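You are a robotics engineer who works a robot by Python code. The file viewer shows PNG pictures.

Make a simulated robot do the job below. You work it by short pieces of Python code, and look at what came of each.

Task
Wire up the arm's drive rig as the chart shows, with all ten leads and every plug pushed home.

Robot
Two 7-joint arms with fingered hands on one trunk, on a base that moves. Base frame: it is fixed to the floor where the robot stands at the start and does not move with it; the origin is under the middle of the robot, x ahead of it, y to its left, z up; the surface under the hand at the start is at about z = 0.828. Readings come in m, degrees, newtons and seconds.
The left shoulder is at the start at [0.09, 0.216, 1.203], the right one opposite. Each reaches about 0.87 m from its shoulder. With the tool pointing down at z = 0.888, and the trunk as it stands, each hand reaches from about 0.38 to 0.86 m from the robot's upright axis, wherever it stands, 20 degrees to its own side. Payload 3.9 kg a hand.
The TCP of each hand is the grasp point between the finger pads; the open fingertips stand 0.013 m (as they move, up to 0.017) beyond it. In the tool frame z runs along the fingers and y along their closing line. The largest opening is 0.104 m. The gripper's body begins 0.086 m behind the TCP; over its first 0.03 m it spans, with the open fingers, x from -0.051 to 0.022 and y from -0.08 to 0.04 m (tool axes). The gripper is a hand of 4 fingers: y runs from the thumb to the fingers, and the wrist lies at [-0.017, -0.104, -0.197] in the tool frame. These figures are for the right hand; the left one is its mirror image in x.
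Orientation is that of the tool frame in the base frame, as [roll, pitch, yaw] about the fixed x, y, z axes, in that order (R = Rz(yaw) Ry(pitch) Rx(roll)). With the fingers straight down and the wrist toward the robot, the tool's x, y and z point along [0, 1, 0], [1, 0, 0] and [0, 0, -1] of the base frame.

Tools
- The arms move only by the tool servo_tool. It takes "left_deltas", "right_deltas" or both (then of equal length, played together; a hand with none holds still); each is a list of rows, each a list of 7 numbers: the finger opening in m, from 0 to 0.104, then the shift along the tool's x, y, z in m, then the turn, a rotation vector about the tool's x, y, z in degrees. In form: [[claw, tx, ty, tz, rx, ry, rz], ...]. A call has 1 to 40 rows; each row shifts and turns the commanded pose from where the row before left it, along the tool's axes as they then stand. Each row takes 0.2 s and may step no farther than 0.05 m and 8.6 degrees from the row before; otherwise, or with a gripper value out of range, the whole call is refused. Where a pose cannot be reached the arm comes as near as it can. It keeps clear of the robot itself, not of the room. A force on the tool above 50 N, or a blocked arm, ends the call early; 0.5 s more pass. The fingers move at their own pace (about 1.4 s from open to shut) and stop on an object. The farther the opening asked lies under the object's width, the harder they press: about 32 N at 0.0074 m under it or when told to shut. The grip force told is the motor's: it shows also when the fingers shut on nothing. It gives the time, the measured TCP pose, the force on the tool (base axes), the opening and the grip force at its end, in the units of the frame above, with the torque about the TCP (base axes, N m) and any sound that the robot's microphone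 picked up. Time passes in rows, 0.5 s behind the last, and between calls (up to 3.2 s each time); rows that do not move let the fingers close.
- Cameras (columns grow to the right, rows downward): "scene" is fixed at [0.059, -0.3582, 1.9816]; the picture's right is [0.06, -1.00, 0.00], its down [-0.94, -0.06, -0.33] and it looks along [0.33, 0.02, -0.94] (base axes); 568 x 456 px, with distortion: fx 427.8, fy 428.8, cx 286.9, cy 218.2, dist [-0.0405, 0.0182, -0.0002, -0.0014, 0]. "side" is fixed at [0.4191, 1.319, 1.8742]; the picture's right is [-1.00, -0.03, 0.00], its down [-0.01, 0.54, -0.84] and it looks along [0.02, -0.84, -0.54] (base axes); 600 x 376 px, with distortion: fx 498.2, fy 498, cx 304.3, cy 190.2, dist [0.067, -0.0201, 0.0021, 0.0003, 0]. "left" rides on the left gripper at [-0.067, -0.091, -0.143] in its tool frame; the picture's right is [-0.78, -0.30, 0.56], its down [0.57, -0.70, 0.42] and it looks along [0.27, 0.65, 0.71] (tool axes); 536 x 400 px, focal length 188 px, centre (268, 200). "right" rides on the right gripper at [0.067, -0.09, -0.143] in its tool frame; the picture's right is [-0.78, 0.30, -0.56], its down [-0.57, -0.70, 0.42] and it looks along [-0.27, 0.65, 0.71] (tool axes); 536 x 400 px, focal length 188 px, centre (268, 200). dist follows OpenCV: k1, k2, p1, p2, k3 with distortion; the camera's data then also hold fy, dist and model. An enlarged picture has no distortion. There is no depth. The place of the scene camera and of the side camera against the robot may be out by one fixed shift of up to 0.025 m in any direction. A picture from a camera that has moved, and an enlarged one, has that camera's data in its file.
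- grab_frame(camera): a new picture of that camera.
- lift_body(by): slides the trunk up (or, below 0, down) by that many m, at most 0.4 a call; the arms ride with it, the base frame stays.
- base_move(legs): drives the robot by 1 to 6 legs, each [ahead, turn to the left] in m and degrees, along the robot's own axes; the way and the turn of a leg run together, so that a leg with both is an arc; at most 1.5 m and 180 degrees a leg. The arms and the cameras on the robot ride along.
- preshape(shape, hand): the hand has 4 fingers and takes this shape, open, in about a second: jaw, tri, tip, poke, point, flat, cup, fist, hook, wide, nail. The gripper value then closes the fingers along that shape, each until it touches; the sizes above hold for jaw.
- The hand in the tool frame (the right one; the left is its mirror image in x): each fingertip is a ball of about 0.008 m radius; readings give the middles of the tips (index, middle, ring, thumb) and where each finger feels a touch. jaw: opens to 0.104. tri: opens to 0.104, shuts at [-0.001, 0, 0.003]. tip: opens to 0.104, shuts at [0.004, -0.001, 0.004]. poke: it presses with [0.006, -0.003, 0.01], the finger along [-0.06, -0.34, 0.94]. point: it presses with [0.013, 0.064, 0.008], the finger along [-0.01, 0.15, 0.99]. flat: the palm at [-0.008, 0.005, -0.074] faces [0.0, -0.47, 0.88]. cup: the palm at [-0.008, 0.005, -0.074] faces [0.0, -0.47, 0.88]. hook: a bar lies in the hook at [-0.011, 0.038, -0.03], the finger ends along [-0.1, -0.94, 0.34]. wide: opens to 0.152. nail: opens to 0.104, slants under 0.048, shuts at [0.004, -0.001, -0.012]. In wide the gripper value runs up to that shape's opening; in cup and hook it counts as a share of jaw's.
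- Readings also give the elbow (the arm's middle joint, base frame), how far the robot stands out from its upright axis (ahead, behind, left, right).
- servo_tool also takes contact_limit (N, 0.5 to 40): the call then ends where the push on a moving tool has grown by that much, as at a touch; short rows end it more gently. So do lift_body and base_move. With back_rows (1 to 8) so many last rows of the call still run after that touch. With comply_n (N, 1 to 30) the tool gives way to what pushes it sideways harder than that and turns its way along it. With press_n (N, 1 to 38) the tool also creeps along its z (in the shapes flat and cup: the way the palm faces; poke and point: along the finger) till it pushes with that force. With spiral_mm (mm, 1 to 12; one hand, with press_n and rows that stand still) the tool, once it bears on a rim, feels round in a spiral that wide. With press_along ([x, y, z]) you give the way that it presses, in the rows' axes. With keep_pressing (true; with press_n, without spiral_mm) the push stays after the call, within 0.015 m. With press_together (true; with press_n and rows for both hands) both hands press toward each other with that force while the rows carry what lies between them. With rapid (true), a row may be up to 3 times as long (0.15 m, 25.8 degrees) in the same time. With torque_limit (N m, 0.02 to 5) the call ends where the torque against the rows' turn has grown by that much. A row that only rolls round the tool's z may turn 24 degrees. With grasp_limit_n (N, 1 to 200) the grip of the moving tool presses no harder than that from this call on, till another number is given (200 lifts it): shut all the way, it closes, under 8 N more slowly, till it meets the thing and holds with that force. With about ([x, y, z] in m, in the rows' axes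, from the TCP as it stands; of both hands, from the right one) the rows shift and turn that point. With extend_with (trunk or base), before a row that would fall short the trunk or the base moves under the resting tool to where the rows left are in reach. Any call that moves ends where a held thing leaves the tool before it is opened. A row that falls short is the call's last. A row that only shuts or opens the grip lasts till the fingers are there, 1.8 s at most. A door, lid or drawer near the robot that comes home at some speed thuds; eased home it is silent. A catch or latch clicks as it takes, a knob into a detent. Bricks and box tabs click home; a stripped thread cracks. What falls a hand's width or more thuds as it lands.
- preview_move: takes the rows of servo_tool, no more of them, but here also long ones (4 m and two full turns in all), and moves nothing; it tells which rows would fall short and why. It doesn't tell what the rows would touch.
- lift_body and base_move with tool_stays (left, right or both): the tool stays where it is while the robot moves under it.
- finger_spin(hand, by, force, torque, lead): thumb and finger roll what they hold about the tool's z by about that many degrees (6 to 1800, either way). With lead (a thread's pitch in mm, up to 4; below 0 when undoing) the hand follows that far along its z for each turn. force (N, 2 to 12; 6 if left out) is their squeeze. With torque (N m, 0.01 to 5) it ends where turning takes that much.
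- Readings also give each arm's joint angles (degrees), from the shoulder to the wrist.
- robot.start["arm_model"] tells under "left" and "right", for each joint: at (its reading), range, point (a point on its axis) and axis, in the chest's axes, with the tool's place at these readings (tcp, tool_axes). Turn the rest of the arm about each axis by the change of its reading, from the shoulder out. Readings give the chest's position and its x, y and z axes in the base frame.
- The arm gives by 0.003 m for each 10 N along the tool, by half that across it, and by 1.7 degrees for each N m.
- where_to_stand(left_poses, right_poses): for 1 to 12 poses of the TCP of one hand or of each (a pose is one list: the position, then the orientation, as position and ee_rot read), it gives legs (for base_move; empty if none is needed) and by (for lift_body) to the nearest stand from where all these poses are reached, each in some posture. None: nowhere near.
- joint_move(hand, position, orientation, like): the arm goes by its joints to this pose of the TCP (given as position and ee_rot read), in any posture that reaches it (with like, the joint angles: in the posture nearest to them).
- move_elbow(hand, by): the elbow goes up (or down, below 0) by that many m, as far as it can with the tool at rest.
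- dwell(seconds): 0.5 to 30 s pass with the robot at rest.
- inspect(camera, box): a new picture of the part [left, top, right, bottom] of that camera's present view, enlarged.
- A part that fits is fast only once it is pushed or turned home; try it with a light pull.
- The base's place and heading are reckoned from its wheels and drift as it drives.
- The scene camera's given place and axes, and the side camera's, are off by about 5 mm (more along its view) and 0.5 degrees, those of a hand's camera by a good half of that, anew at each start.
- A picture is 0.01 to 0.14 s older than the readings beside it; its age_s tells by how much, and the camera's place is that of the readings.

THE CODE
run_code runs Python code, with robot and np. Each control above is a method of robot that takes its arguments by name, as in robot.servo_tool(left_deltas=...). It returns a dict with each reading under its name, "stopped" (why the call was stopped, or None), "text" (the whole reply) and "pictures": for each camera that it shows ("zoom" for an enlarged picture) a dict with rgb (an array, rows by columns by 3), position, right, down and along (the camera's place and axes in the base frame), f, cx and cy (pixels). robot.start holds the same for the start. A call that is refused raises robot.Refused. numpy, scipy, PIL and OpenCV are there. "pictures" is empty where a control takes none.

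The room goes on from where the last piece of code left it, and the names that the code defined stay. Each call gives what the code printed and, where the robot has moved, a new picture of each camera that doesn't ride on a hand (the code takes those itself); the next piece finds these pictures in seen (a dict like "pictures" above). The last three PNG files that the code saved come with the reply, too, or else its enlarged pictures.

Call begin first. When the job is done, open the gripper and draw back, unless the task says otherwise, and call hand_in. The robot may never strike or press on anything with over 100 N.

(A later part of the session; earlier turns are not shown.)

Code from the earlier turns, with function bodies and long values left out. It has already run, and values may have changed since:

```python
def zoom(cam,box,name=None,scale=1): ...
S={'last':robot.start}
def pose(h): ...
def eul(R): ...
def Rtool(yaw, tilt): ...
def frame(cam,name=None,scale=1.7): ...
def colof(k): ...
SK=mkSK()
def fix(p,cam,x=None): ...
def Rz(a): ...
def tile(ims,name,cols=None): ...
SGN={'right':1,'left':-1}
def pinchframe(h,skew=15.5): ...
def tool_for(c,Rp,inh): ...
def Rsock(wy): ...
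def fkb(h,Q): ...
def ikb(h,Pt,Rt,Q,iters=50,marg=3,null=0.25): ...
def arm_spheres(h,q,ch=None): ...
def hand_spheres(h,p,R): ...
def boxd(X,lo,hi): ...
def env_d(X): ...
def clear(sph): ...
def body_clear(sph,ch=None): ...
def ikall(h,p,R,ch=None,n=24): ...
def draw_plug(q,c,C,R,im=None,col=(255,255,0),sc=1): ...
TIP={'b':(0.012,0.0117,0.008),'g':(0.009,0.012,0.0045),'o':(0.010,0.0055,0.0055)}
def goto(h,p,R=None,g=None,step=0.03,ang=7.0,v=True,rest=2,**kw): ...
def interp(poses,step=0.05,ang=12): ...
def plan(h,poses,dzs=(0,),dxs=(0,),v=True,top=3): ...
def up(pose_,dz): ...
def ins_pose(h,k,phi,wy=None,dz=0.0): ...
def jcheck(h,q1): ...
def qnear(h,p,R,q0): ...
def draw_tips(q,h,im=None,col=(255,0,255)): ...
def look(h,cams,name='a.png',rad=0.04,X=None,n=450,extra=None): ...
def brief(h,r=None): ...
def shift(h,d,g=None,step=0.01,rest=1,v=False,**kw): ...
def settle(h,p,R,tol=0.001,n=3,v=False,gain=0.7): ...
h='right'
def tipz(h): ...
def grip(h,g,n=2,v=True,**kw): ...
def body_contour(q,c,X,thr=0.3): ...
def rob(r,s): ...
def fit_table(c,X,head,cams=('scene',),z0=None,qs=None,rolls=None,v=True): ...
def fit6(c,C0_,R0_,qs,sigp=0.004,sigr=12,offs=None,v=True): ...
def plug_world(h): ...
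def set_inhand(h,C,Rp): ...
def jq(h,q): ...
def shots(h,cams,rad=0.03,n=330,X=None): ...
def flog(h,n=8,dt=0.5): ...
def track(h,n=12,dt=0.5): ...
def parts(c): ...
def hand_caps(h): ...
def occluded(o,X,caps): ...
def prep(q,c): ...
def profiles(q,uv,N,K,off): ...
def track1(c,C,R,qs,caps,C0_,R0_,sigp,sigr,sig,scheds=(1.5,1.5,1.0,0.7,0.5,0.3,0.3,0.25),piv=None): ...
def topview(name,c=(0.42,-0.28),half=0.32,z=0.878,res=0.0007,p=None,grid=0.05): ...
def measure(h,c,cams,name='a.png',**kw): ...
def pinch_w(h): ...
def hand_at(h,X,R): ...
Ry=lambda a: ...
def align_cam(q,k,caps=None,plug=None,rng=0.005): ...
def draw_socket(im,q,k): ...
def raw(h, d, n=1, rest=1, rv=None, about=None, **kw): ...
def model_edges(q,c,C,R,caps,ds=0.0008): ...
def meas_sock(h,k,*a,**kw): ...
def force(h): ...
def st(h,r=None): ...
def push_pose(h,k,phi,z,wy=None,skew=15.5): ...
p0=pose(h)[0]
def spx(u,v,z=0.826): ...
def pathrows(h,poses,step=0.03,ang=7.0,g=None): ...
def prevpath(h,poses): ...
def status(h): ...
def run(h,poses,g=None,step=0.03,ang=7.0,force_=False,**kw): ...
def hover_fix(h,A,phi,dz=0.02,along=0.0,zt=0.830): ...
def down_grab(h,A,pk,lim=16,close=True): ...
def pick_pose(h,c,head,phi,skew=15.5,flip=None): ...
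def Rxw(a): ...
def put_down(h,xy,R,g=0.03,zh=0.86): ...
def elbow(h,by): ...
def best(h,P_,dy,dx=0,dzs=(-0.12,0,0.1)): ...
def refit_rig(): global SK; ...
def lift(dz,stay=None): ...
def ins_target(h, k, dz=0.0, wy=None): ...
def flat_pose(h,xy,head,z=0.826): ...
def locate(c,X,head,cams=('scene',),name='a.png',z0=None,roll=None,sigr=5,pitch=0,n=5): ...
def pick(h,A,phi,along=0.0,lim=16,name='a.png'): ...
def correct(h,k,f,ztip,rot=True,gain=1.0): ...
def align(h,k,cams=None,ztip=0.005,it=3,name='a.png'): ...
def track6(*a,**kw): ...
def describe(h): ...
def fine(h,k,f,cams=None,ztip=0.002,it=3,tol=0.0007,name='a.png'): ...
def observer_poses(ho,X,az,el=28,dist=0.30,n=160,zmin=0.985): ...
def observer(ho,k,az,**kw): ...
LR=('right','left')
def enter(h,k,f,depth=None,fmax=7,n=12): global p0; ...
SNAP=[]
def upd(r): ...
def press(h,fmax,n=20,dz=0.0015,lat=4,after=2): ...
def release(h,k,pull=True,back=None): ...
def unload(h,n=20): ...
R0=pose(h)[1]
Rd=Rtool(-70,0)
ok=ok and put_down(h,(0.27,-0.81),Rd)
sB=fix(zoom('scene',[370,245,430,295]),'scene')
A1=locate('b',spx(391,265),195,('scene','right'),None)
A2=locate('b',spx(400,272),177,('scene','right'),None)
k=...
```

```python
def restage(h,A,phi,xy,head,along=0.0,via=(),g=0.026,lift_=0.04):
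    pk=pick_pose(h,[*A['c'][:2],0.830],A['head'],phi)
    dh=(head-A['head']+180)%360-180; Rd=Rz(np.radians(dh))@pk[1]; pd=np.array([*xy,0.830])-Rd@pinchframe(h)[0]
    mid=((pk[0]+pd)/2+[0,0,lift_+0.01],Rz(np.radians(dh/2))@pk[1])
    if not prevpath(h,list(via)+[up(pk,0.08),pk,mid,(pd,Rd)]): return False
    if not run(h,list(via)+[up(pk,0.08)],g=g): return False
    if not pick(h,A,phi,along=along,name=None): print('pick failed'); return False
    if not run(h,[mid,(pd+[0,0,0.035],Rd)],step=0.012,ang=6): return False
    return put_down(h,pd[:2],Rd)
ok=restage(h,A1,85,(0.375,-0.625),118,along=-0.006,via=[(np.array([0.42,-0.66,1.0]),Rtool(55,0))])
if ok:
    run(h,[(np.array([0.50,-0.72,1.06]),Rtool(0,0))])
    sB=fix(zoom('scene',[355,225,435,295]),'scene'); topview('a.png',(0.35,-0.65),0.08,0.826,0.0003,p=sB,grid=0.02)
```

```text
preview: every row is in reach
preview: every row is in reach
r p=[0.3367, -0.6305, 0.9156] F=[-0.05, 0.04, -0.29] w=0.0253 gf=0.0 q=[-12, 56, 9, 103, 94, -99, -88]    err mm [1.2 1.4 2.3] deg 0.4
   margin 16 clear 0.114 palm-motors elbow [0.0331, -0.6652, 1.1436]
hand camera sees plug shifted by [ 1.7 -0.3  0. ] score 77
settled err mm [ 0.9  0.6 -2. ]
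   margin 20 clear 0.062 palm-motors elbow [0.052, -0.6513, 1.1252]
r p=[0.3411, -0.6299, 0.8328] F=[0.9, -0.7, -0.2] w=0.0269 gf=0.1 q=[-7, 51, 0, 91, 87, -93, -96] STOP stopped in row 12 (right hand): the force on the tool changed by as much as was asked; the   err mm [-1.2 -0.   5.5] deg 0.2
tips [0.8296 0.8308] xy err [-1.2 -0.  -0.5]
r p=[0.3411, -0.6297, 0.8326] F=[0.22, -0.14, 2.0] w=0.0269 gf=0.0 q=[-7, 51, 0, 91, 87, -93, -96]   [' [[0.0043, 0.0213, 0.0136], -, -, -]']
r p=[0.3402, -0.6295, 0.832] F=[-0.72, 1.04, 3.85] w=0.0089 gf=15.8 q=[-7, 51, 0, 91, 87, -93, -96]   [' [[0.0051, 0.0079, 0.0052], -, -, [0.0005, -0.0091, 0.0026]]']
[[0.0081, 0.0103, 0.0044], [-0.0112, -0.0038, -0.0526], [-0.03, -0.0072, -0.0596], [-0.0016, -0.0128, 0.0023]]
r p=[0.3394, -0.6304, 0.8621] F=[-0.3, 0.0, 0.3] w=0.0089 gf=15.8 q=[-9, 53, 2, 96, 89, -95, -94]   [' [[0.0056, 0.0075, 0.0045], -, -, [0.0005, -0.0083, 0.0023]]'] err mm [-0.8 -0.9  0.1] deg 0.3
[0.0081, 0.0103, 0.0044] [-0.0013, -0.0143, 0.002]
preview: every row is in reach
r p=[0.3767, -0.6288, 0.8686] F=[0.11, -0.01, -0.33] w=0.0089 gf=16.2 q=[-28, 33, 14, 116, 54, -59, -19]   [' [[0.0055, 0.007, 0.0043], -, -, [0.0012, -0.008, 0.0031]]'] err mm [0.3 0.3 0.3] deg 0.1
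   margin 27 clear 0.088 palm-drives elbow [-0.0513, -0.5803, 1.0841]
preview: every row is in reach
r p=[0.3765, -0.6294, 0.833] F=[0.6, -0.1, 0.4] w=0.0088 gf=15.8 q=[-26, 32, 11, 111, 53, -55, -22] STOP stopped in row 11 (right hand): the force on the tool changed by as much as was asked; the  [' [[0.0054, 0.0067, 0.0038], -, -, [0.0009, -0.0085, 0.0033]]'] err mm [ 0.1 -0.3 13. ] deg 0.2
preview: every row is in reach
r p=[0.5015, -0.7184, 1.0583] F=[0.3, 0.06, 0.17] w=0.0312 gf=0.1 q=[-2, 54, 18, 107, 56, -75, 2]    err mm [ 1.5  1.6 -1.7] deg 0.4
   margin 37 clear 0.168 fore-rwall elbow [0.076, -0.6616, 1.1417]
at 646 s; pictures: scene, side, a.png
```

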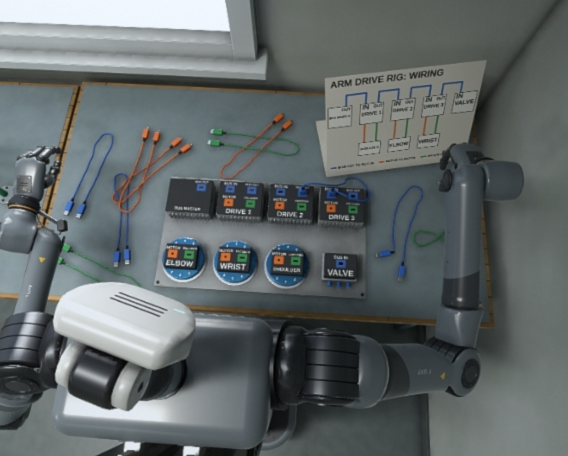

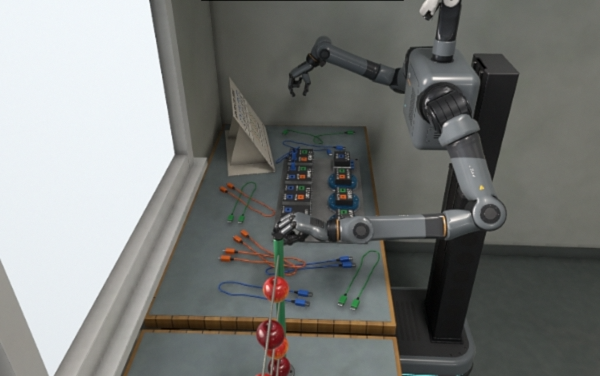

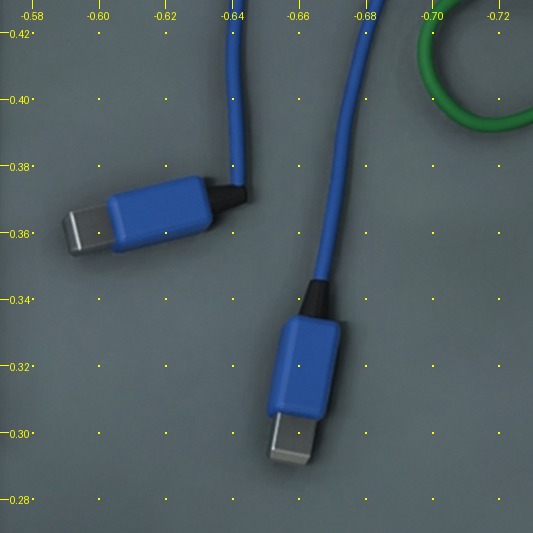

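```python
def take(h,A,phi,via=(),g=0.027,along=0.0,cams=None):
    pk=pick_pose(h,[*A['c'][:2],0.830],A['head'],phi)
    if not prevpath(h,list(via)+[up(pk,0.08),pk]): return False
    if not run(h,list(via)+[up(pk,0.08)],g=g): return False
    if not pick(h,A,phi,along=along,name=None): print('pick failed'); tile(shots(h,[h,'side','scene']),'a.png'); return False
    shift(h,[0,0,0.06],step=0.012)
    f=measure(h,A['col'],cams or(h,'side','scene'),'a.png',n=12,jr=7,sigr=12); grip(h,0.0,n=1,grasp_limit_n=24,v=False); return True
A=locate('b',[0.366,-0.618],102,('scene','right'),None)
ok=take(h,A,51,via=[(np.array([0.42,-0.66,1.0]),Rtool(0,-25))])
if ok:
    I=ins_target(h,'D3_out',0.005); print('camera at insertion',hand_spheres(h,*I)[1][0])
    ok=run(h,[(np.array([0.46,-0.62,1.02]),Rtool(30,5)),up(I,0.07)],step=0.02,ang=6)
    ok=ok and observer('left','D3_out',106,dist=0.36)
    f=measure(h,'b',LR,'b.png',n=14,jr=7,sigr=12)
```

```text
roll 0 score 184;  roll 90 score 158; -> b [ 0.366  -0.6171  0.8255] head 103.4 pitch 0.5 bank -0.2 roll 0 ['scene', 'right'] off [ 0.2  0.2 -0.2 -1.7]
preview: every row is in reach
preview: every row is in reach
r p=[0.3679, -0.623, 0.9105] F=[-0.37, 0.02, -0.13] w=0.0268 gf=0.0 q=[-20, 32, 26, 106, 79, -79, -4]    err mm [ 1.3 -0.5  0.1] deg 0.3
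   margin 36 clear 0.122 palm-table elbow [-0.0216, -0.5854, 1.074]
hand camera sees plug shifted by [1.4 1.9 0. ] score 68
settled err mm [ 0.2 -0.7  0.5]
   margin 40 clear 0.064 palm-table elbow [-0.0113, -0.5787, 1.0626]
r p=[0.3688, -0.6219, 0.8312] F=[1.0, 0.4, 0.8] w=0.0281 gf=0.0 q=[-17, 30, 21, 94, 76, -73, -13] STOP stopped in row 14 (right hand): the force on the tool changed by as much as was asked; the  [' [[0.0039, 0.0219, 0.0126], -, -, -]'] err mm [ 1.2 -0.7  6.8] deg 0.5
tips [0.83   0.8335] xy err [ 1.2 -0.7  0.8]
r p=[0.3689, -0.6219, 0.831] F=[0.43, 0.6, 2.46] w=0.0283 gf=0.1 q=[-17, 30, 21, 94, 76, -73, -13]   [' [[0.0044, 0.0217, 0.0126], -, -, -]']
r p=[0.368, -0.6203, 0.831] F=[0.13, 0.26, 3.4] w=0.0072 gf=16.1 q=[-17, 30, 21, 94, 76, -73, -12]   [' [[0.0062, 0.0064, 0.0038], -, -, [-0.0017, -0.0111, 0.0051]]']
[[0.0079, 0.01, 0.0043], [-0.0115, -0.0029, -0.052], [-0.0296, -0.0071, -0.0596], [-0.0005, -0.0148, 0.0027]]
r p=[0.3664, -0.6201, 0.8599] F=[-1.0, -0.2, -0.5] w=0.007 gf=7.5 q=[-19, 31, 23, 99, 77, -75, -9]   [' [[0.0057, 0.0056, 0.0052], -, -, [0.001, -0.0092, 0.0029]]'] err mm [-1.6  0.2 -1.1] deg 0.3
[0.0079, 0.0107, 0.005] [0.0004, -0.0157, 0.0029]
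phi 51.2 slew -2.0 pinch [ 0.1 -1.   3.6] | axis [-0.261  0.965  0.011] width [-0.963 -0.259 -0.067] tip [ 0.3584 -0.5896  0.9161]
camera at insertion [ 0.3355 -0.5792  0.9204]
preview: every row is in reach
r p=[0.5085, -0.5209, 0.9717] F=[-0.11, -0.05, -0.11] w=0.0072 gf=10.9 q=[-20, 37, 8, 121, 82, -42, -97]   [' [[0.0064, 0.0068, 0.0056], -, -, [0.0016, -0.0094, 0.0031]]'] err mm [ 1.6  0.1 -1.6] deg 0.1
   margin 22 clear 0.096 cam-motors elbow [-0.0107, -0.5976, 1.0841]
preview: every row is in reach
l p=[0.5734, -0.3141, 1.0318] F=[0.12, -0.6, 0.05] w=0.0192 gf=0.1 q=[22, 23, -49, 97, 10, -4, 31]    err mm [ 1.5 -0.7  0.9] deg 0.3
   margin 47 clear 0.135 fore-motors elbow [0.2048, 0.1112, 1.0573]
phi 51.9 slew -1.2 pinch [ 1.7 -1.3  2.8] | axis [-0.016  0.014 -1.   ] width [ 0.024 -1.    -0.015] tip [ 0.5111 -0.521   0.9404]
at 673 s; pictures: scene, side, a.png, b.png
```

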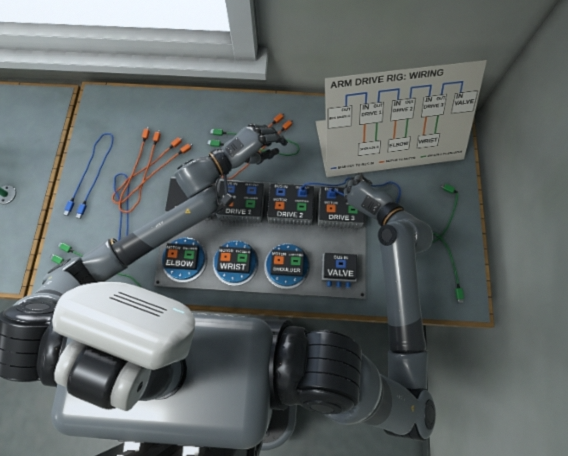

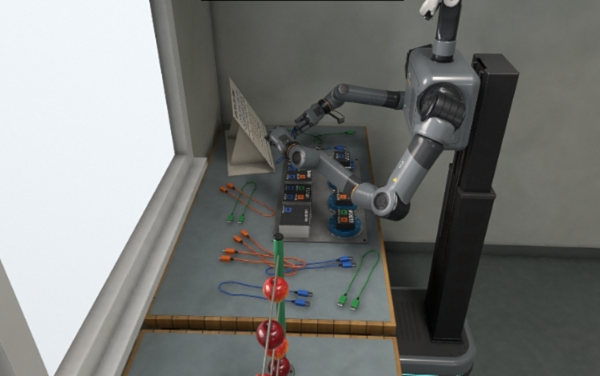

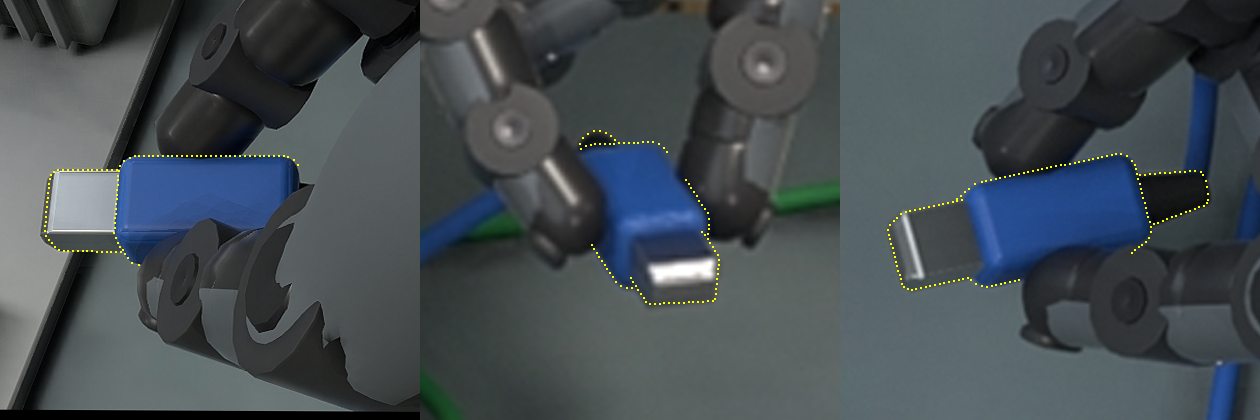

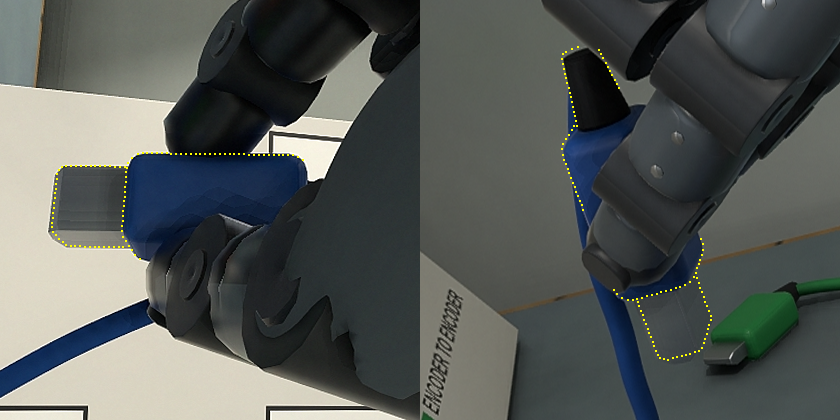

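```python
_ms2=meas_sock
import io,contextlib
def meas_sock(h,k,*a,**kw):
    buf=io.StringIO()
    with contextlib.redirect_stdout(buf): f=_ms2(h,k,*a,**kw)
    L=buf.getvalue().split('\n'); miss=' NOPATCH' if 'None' in L[0] else ''
    print(L[0].split('|')[0],'|',L[1].replace('tip-socket mm','tip').replace('deg x,y ','').replace('under body ',''),'sc %.0f'%f['score'],miss); return f
def fine(h,k,f,cams=None,ztip=0.002,it=3,tol=0.0007,name='a.png'):
    for i in range(it):
        correct(h,k,f,ztip,rot=False,gain=0.85); f=meas_sock(h,k,cams,name,jr=2.5,sigr=5); e=f['tip']-SK[k]
        if np.linalg.norm(e[:2])<tol: break
    return f
def enter(h,k,f,depth=None,fmax=7,n=12):
    global p0
    c=colof(k); depth=depth or TIP[c][0]*0.62; p0=pose(h)[0]; z0=f['tip'][2]-SK[k][2]; out=[]
    for i in range(n):
        F=force(h) if i else np.zeros(3); d=np.clip(F[:2]*0.00025,-0.0008,0.0008)*(np.linalg.norm(F[:2])>0.9)
        r=raw(h,[d[0],d[1],-0.0015],1,2); F=force(h); z=z0+pose(h)[0][2]-p0[2]; T=r[h+'_fingertips']
        out.append('%.1f:%.1f(%.0f,%.0f)t%.0f'%(z*1000,F[2],F[0],F[1],T[3][0]*1000*SGN[h]))
        if -z>depth or F[2]>fmax or (F[2]>3.8 and z>-0.0025) or r['stopped']: break
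    print('enter',' '.join(out)); return z
def insert(h,k,cams=LR,do_align=True,f=None):
    if do_align: f=align(h,k,cams,it=3,name=None)
    f=fine(h,k,f,cams,it=4,name='a.png')
    if np.linalg.norm((f['tip']-SK[k])[:2])>0.001 or np.linalg.norm(f['R'][:2,0])>0.09: print('not aligned'); return f,False
    return enter_press(h,k,f,cams)
def enter_press(h,k,f,cams=LR):
    n0=len(SNAP); z=enter(h,k,f)
    C,R=plug_world(h); set_inhand(h,C+[0,0,0.0015],R)
    f=meas_sock(h,k,cams,'b.png',jr=4,jp=0.0015); e=f['tip']-SK[k]
    if e[2]>-0.0025 or np.linalg.norm(f['R'][:2,0])>0.11: print('not in'); return f,False
    sn=press(h,15.5) or len(SNAP)>n0
    set_inhand(h,SK[k]+[0,0,0.015+(0 if sn else 0.003)],plug_world(h)[1])
    f=meas_sock(h,k,cams,'b.png',jr=3,jp=0.002,n=12,sigp=0.004); return f,sn
f,sn=insert(h,'D3_out'); print(sn)
```

```text
phi 52.0 slew -0.4 pinch [0.5 0.1 2.2]  | tip [-1.2  1.1 10.3] tilt [-0.2  0.9] yaw err 0.1 gap 22.3 sc 104 
phi 51.2 slew -0.2 pinch [-0.2 -0.5  2.5]  | tip [ 0.8 -0.   4.7] tilt [1.1 0.9] yaw err -1.1 gap 16.7 sc 96 
phi 51.3 slew -0.2 pinch [ 0.4 -1.7  3.2]  | tip [-0.  -0.5  5.1] tilt [-0.1  0.1] yaw err -0.4 gap 17.1 sc 92 
phi 52.1 slew -0.7 pinch [ 1.4 -1.4  3.1]  | tip [-0.5 -0.7  3.1] tilt [-1.  -0.2] yaw err 1.6 gap 15.1 sc 94 
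phi 51.9 slew -0.9 pinch [-1.  -1.9  2.6]  | tip [-0.4 -0.   2.1] tilt [-0.8 -0.5] yaw err 1.6 gap 14.1 sc 89 
enter -0.4:0.1(0,0)t-0 -1.9:0.6(0,0)t-0 -2.9:1.7(-1,0)t-1 -4.3:2.3(-0,2)t-3 -6.7:3.3(-1,3)t-4 -6.3:3.4(-0,3)t-5 -7.5:5.2(-1,3)t-5
phi 49.0 slew -12.9 pinch [ 2.7 -1.5  5. ]  | tip [ 1.1  0.3 -3.2] tilt [  0.9 -12.7] yaw err 13.3 gap 8.1 sc 58 
not in
False
at 686 s; pictures: scene, side, a.png, b.png
```

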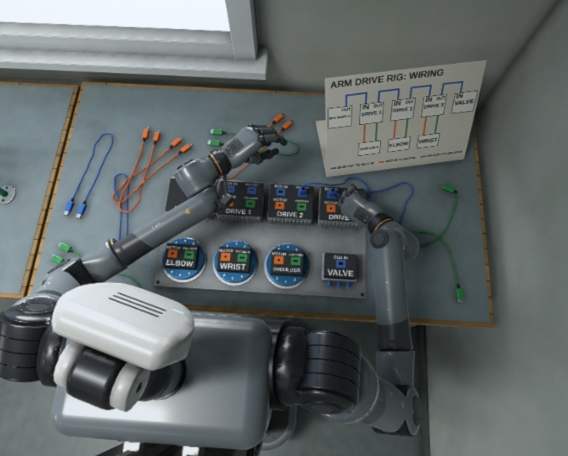

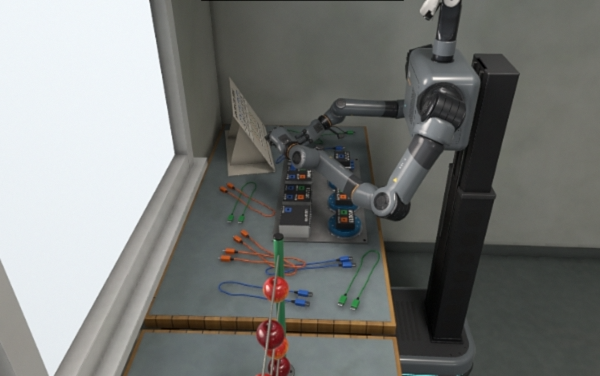

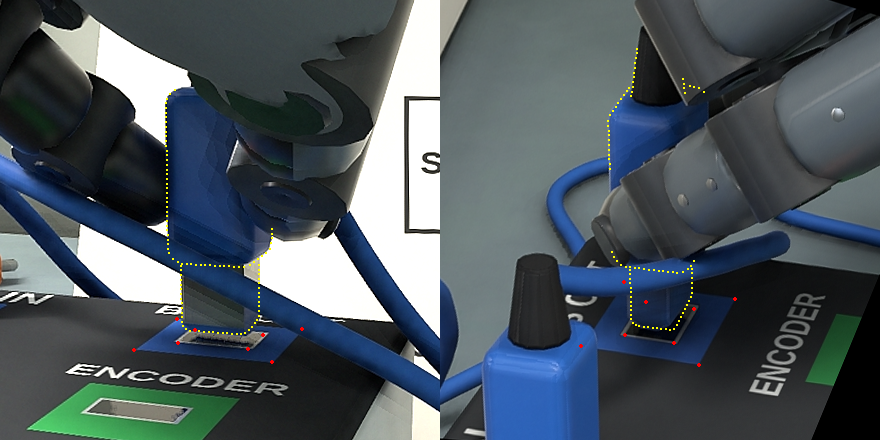

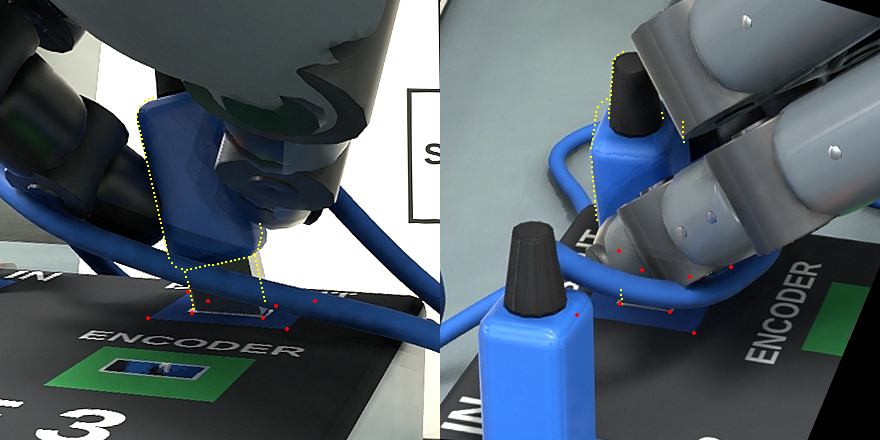

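```python
raw(h,[0,-0.002,0.004],2,1); raw(h,[0,0,0.012],3,1); shift(h,[0,0,0.07],step=0.01)
ims=shots(h,['left'],rad=0.11,n=600,X=SK['D3_out']+[0,0.01,0.04]); tile(ims,'a.png'); frame('right','b.png',1.3); print(S['last']['right_fingertips'][3])
```

```text
[-0.0035, -0.0139, 0.003]
at 690 s; pictures: scene, side, a.png, b.png
```

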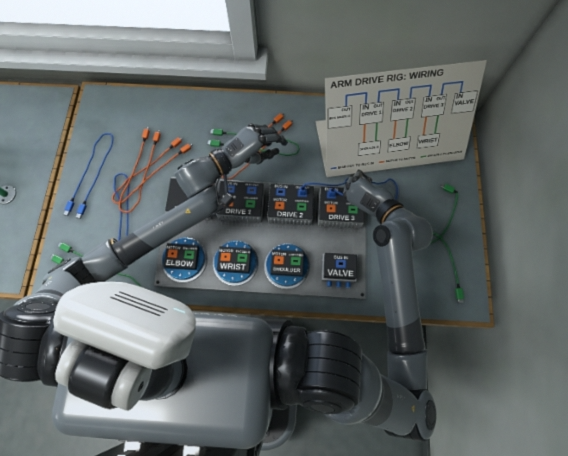

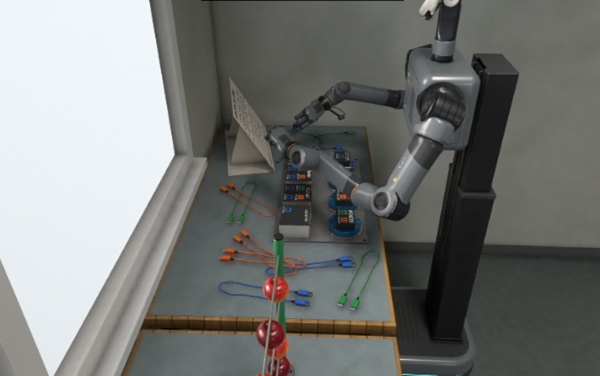

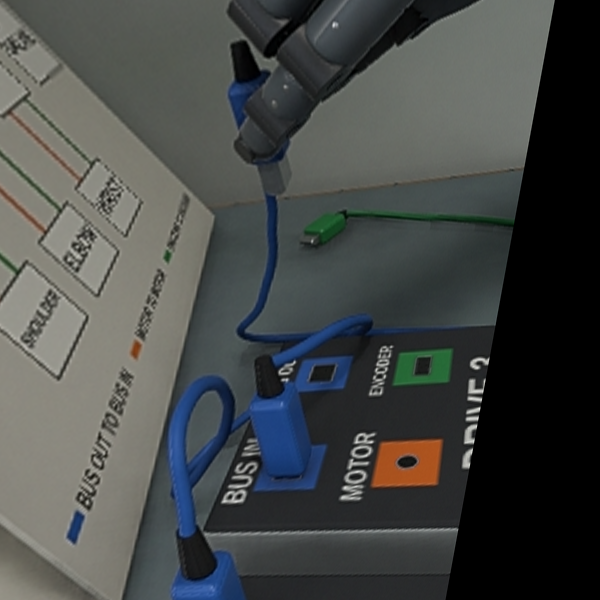

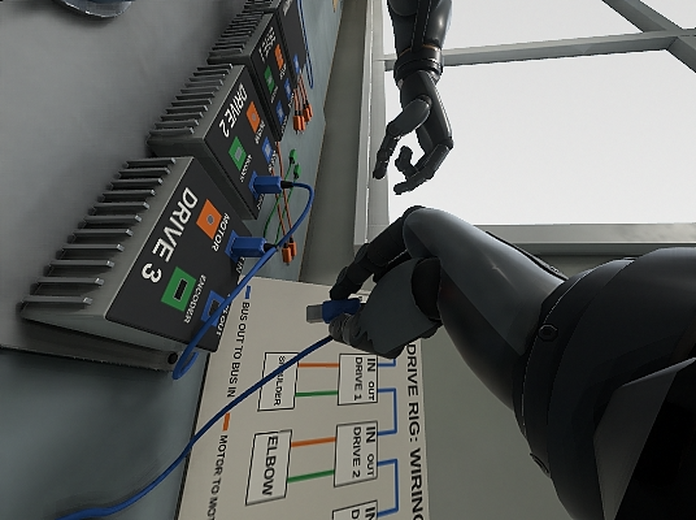

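```python
f=measure(h,'b',LR,None,n=14,jr=7,sigr=12)
I=ins_target(h,'D3_out',0.017); R_=I[1]; print('camera',hand_spheres(h,*I)[1][0])
P1=I[0]+[-0.045,-0.012,0]
goto(h,P1+[0,0,0.06],R_,step=0.012,ang=3,v=False); r=goto(h,P1,R_,step=0.006,contact_limit=3,v=False)
if not r['stopped']: r=goto(h,I[0]+[0.05,-0.005,0],R_,step=0.005,contact_limit=3,v=False)
ims=shots(h,['left'],rad=0.09,n=500,X=SK['D3_out']+[0.01,0.0,0.03])
if not r['stopped']: r=goto(h,I[0]+[-0.005,0,0.002],R_,step=0.005,contact_limit=3,v=False)
ims+=shots(h,['left'],rad=0.09,n=500,X=SK['D3_out']+[0.01,0.0,0.03]); tile(ims,'a.png')
f=meas_sock(h,'D3_out',LR,'b.png',jr=5)
```

```text
phi 50.8 slew -8.2 pinch [ 0.3 -0.5  4.3] | axis [-0.011 -0.136 -0.991] width [ 0.058 -0.989  0.135] tip [ 0.5127 -0.5234  0.9563]
camera [ 0.3301 -0.5664  0.9255]
phi 50.5 slew -7.8 pinch [ 1.3 -1.   3.4]  | tip [-5.4 -1.2  5.5] tilt [0.3 0.6] yaw err -1.7 gap 17.5 sc 135
at 702 s; pictures: scene, side, a.png, b.png
```

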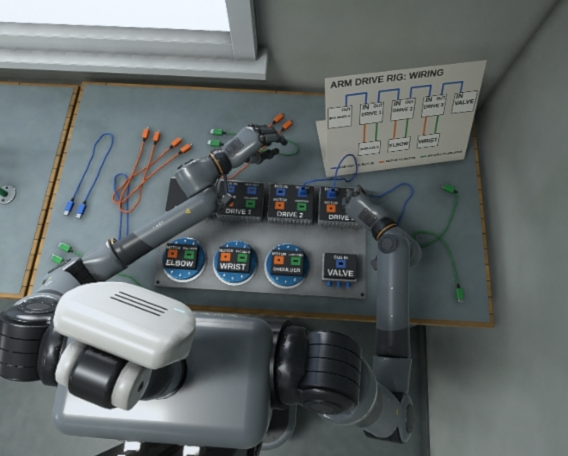

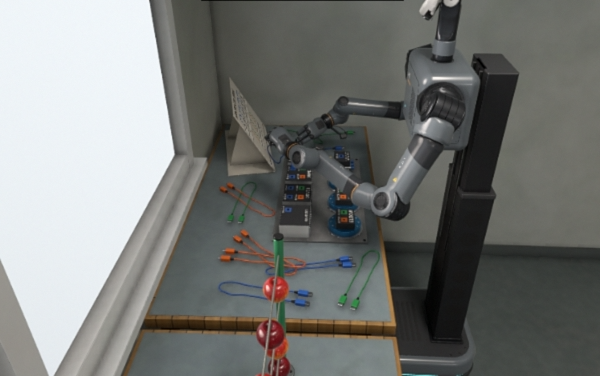

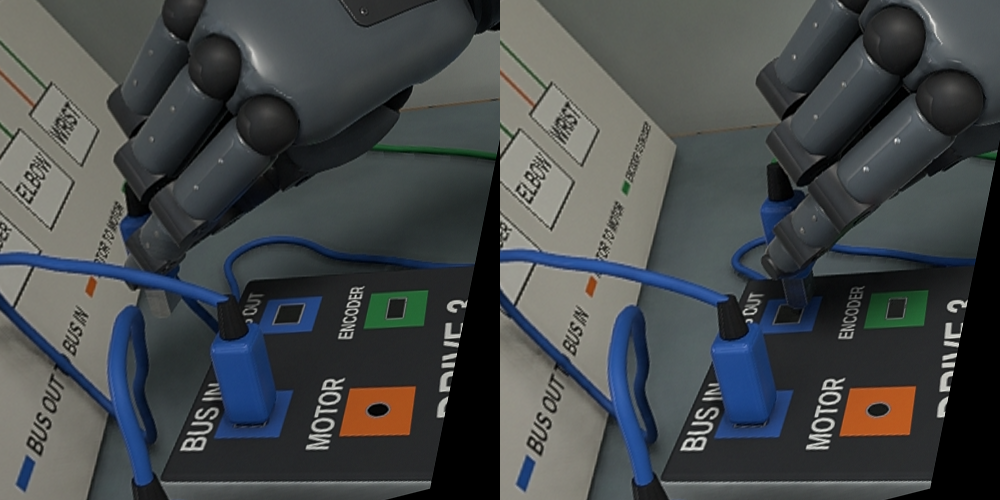

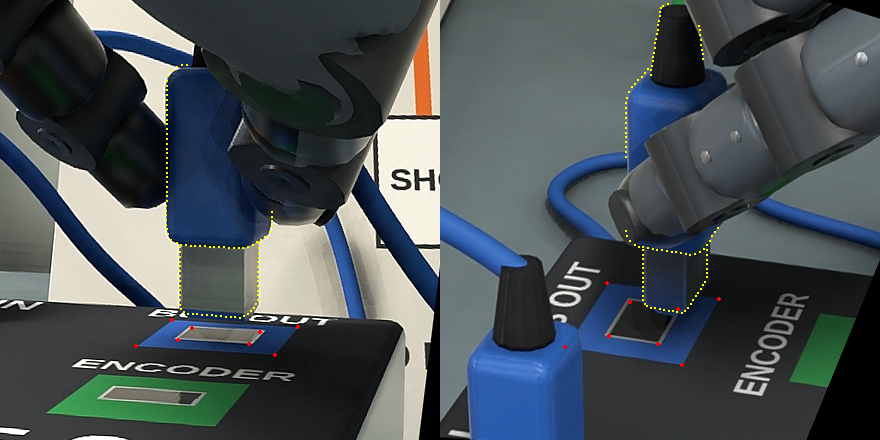

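```python
def enter(h,k,f,depth=None,fmax=7.5,n=12):
    global p0
    c=colof(k); depth=depth or TIP[c][0]*0.62; p0=pose(h)[0]; z0=f['tip'][2]-SK[k][2]; out=[]; yw=pose(h)[1]@pinchframe(h)[1][:,1]; yw[2]=0; yw/=np.linalg.norm(yw); xw=np.cross(yw,[0,0,1.])
    for i in range(n):
        F=force(h) if i else np.zeros(3); d=xw*np.clip(F@xw*0.00025,-0.0008,0.0008)*(abs(F@xw)>0.9); ey=(pose(h)[0]-p0)@yw
        d=d-yw*np.clip(ey*0.5+0.0001*max(F[2]-1,0),-0.0005,0.0006)*(i>0)
        r=raw(h,[d[0],d[1],-0.0015],1,2); F=force(h); z=z0+pose(h)[0][2]-p0[2]; T=r[h+'_fingertips']
        out.append('%.1f:%.1f(%.0f,%.0f)t%.0f'%(z*1000,F[2],F@xw,F@yw,T[3][0]*1000*SGN[h]))
        if -z>depth or F[2]>fmax or (F[2]>3.8 and z>-0.0025) or r['stopped']: break
    print('enter',' '.join(out)); return z
def press(h,fmax,n=20,dz=0.0015,lat=5,after=2):
    n0=len(SNAP); out=[]; k=0; q0=pose(h)[0]
    for i in range(n):
        F=force(h)
        if F[2]>fmax: break
        d=np.sign(F[:2])*np.clip((np.abs(F[:2])-1.2)*0.00025,0,0.0008)
        r=raw(h,[d[0],d[1],-dz if np.linalg.norm(F[:2])<lat else 0],1,2); F=force(h); out.append('%.1f:%.0f(%.0f,%.0f)'%((pose(h)[0][2]-q0[2])*1000,F[2],F[0],F[1]))
        if r['stopped']: break
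        if len(SNAP)>n0:
            k+=1
            if k>after: break
    print('press',' '.join(out)); return len(SNAP)>n0
f,sn=insert(h,'D3_out',do_align=False,f=f); print(sn)
```

```text
phi 50.6 slew -7.5 pinch [-0.3 -2.2  4.2]  | tip [-0.3 -0.8  1.4] tilt [0.2 0.8] yaw err -2.3 gap 13.4 sc 137 
phi 50.7 slew -7.8 pinch [-0.6 -1.6  3.3]  | tip [-0.2  0.1  2. ] tilt [0.2 0.6] yaw err -2.4 gap 14.0 sc 138 
enter -0.3:-0.3(0,-0)t-4 0.8:0.0(-0,0)t-4 -2.0:0.8(-0,0)t-4 -3.9:2.6(0,1)t-4 -4.3:3.5(-1,2)t-4 -4.4:5.2(-1,2)t-4 -6.0:5.5(-1,3)t-4 -7.0:5.5(-0,3)t-4 -7.4:6.0(-0,3)t-4 -7.8:7.5(-0,3)t-5
phi 47.1 slew -11.0 pinch [ 2.6 -0.9  2.7]  | tip [-0.2 -0.4 -5.2] tilt [ 3.3 -3.1] yaw err 3.9 gap 6.7 sc 77 
press -1.1:9(-0,4) -2.1:10(-0,3) -2.4:12(0,2) -3.5:14(-0,2) -4.0:15(-2,1) -4.8:16(-1,0)
phi 47.2 slew -14.4 pinch [ 6.  -1.2  3.4]  | tip [ 0.1 -0.7 -6.4] tilt [ 2.9 -6.5] yaw err 6.3 gap 5.3 sc 72 
False
at 716 s; pictures: scene, side, a.png, b.png
```

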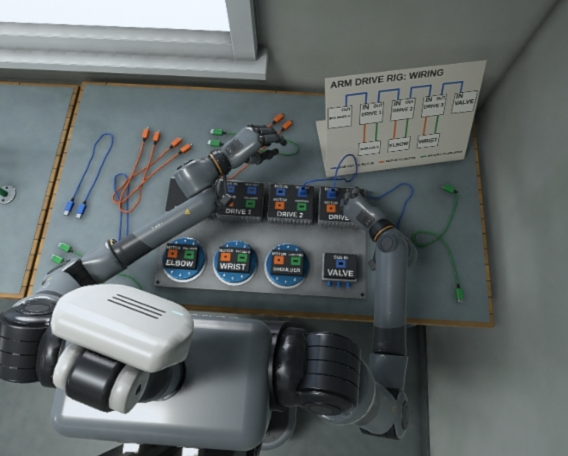

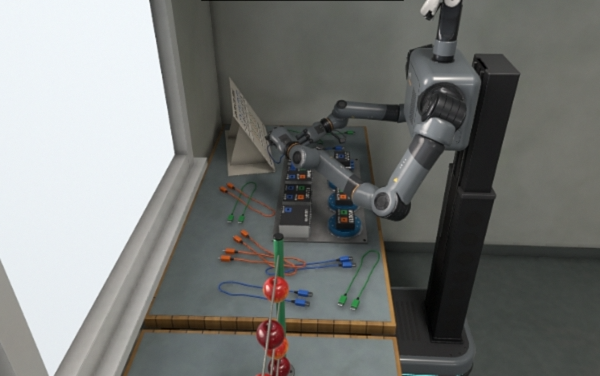

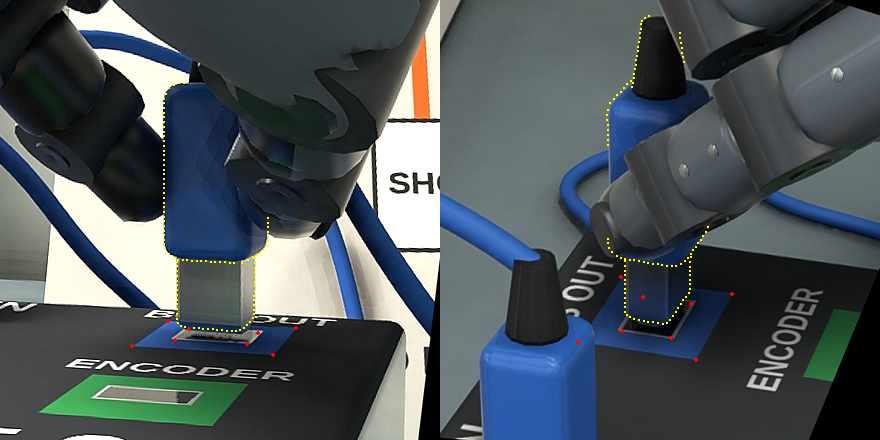

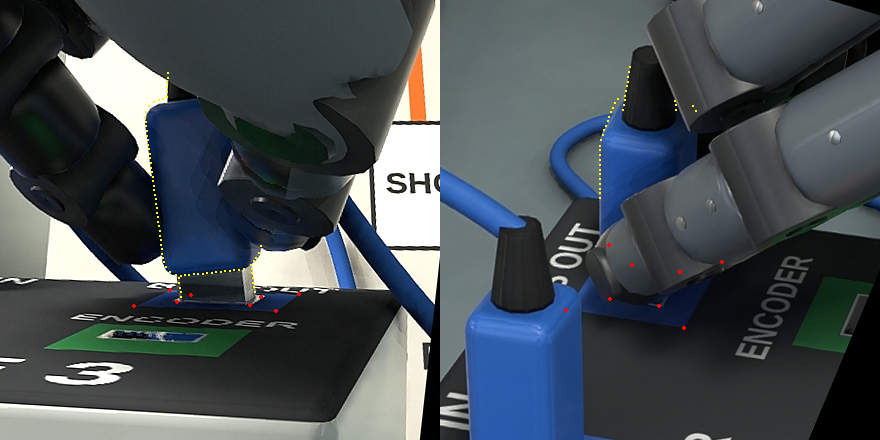

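```python
import inspect as _ins
print(h,k); print(status('right'))
print({a:np.round(b,3) for a,b in SK.items()})
```

```text
right V_in
   margin 33 clear 0.015 cam-motors elbow [-0.0144, -0.5545, 1.055]
None
{'M_out': array([ 0.516, -0.101,  0.878]), 'V_in': array([ 0.319, -0.489,  0.878]), 'D1_in': array([ 0.515, -0.181,  0.878]), 'D1_out': array([ 0.514, -0.241,  0.878]), 'D1_mot': array([ 0.475, -0.181,  0.878]), 'D1_enc': array([ 0.474, -0.241,  0.878]), 'D2_in': array([ 0.513, -0.321,  0.878]), 'D2_out': array([ 0.512, -0.381,  0.878]), 'D2_mot': array([ 0.473, -0.321,  0.878]), 'D2_enc': array([ 0.472, -0.381,  0.878]), 'D3_in': array([ 0.512, -0.461,  0.878]), 'D3_out': array([ 0.511, -0.521,  0.878]), 'D3_mot': array([ 0.472, -0.461,  0.878]), 'D3_enc': array([ 0.471, -0.521,  0.878]), 'EL_mot': array([ 0.324, -0.047,  0.878]), 'EL_enc': array([ 0.324, -0.091,  0.878]), 'WR_mot': array([ 0.323, -0.187,  0.878]), 'WR_enc': array([ 0.322, -0.231,  0.878]), 'SH_mot': array([ 0.321, -0.327,  0.878]), 'SH_enc': array([ 0.321, -0.371,  0.878])}
at 716 s; pictures: none, as the robot has not moved
```

```python
k='D3_out'
h='right'; k='D3_out'
upd(robot.dwell(seconds=0.5)); print(force(h))
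unload(h); print(force(h))
grip(h,0.028,n=2); p,R=pose(h); d=-R[:,2]+np.array([0,0,0.6]); d/=np.linalg.norm(d)
r=shift(h,d*0.04,step=0.008,contact_limit=4,v=True)
tile(shots(h,['right','left','side','scene'],rad=0.04,X=SK[k]+[0,0,0.02]),'a.png')
topview('b.png',c=(0.45,-0.55),half=0.38,res=0.0008)
```

```text
[-1.11  0.39 15.39]
[0.15 2.58 1.11]
r p=[0.5055, -0.5214, 0.9] F=[0.25, 0.83, 0.98] w=0.0286 gf=0.0 q=[-20, 28, 6, 111, 88, -38, -109]   [' [-, -, -, [0.0037, -0.0262, 0.0134]]']
r p=[0.4823, -0.5191, 0.9333] F=[0.3, -0.7, -0.5] w=0.0278 gf=0.0 q=[-25, 29, 8, 120, 86, -38, -103]    err mm [-1.6  1.5 -0.4] deg 0.0
at 725 s; pictures: scene, side, a.png, b.png
```

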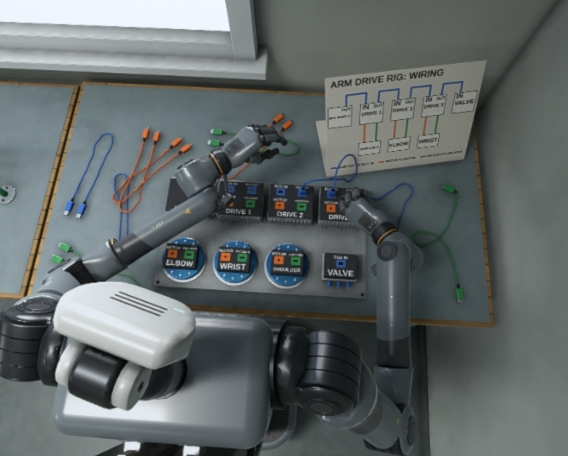

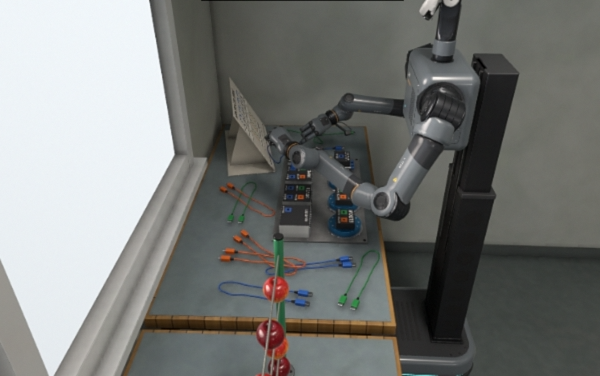

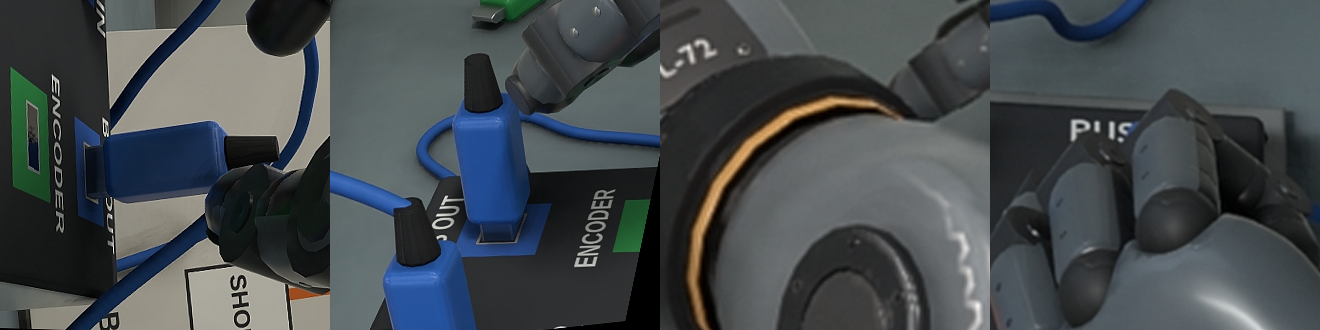

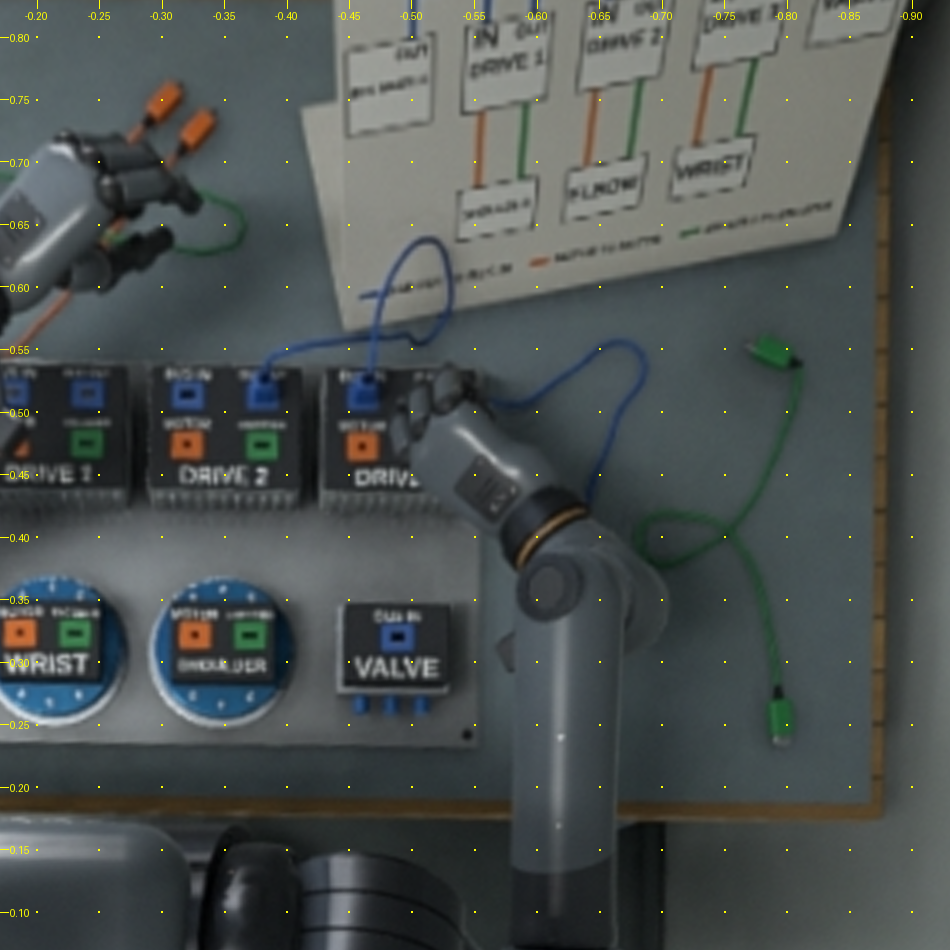

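```python
r=shift(h,[-0.01,0,0.04],step=0.01,contact_limit=4,v=True)
tile(shots(h,['right','left','scene'],rad=0.07,n=450,X=SK[k]+[0,0,0.02]),'a.png')
```

```text
r p=[0.4725, -0.5215, 0.9739] F=[-0.2, 0.3, 0.3] w=0.0278 gf=0.1 q=[-28, 31, 11, 127, 84, -39, -96]    err mm [ 0.2 -2.4  0.6] deg 0.2
at 727 s; pictures: scene, side, a.png
```

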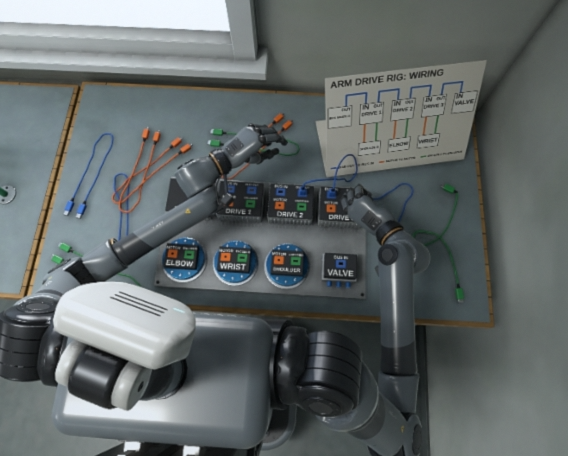

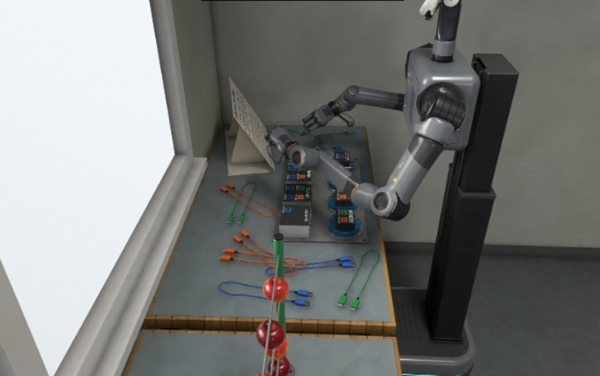

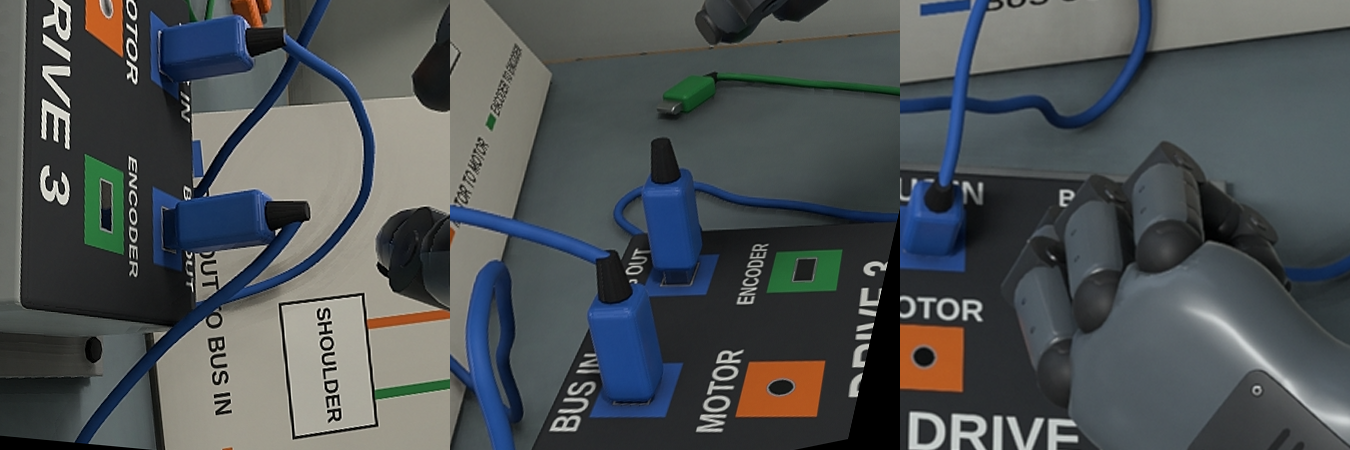

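```python
def shoulder(h,k,gap=0.005,phi=15,wy=None,off=(0,0)):
    PP=push_pose(h,k,phi,0.041+gap,wy); PP=(PP[0]+[off[0],off[1],0],PP[1])
    if not prevpath(h,[up(PP,0.035),PP]): return False
    goto(h,*up(PP,0.035),ang=4,step=0.012,g=0.026,v=False)
    r=goto(h,*PP,step=0.008,contact_limit=3,v=True); settle(h,*PP,v=True)
    return PP
PP=shoulder(h,k,0.005)
tile(shots(h,['right','left'],rad=0.04,n=450,X=SK[k]+[0,0,0.03]),'a.png')
```

```text
preview: every row is in reach
r p=[0.5146, -0.521, 0.9281] F=[-0.07, -0.13, -0.57] w=0.027 gf=0.1 q=[2, 49, -4, 104, 82, -67, -69]    err mm [ 0.8  0.9 -0.5] deg 0.5
settled err mm [-0.3  0.1  0.4]
at 732 s; pictures: scene, side, a.png
```

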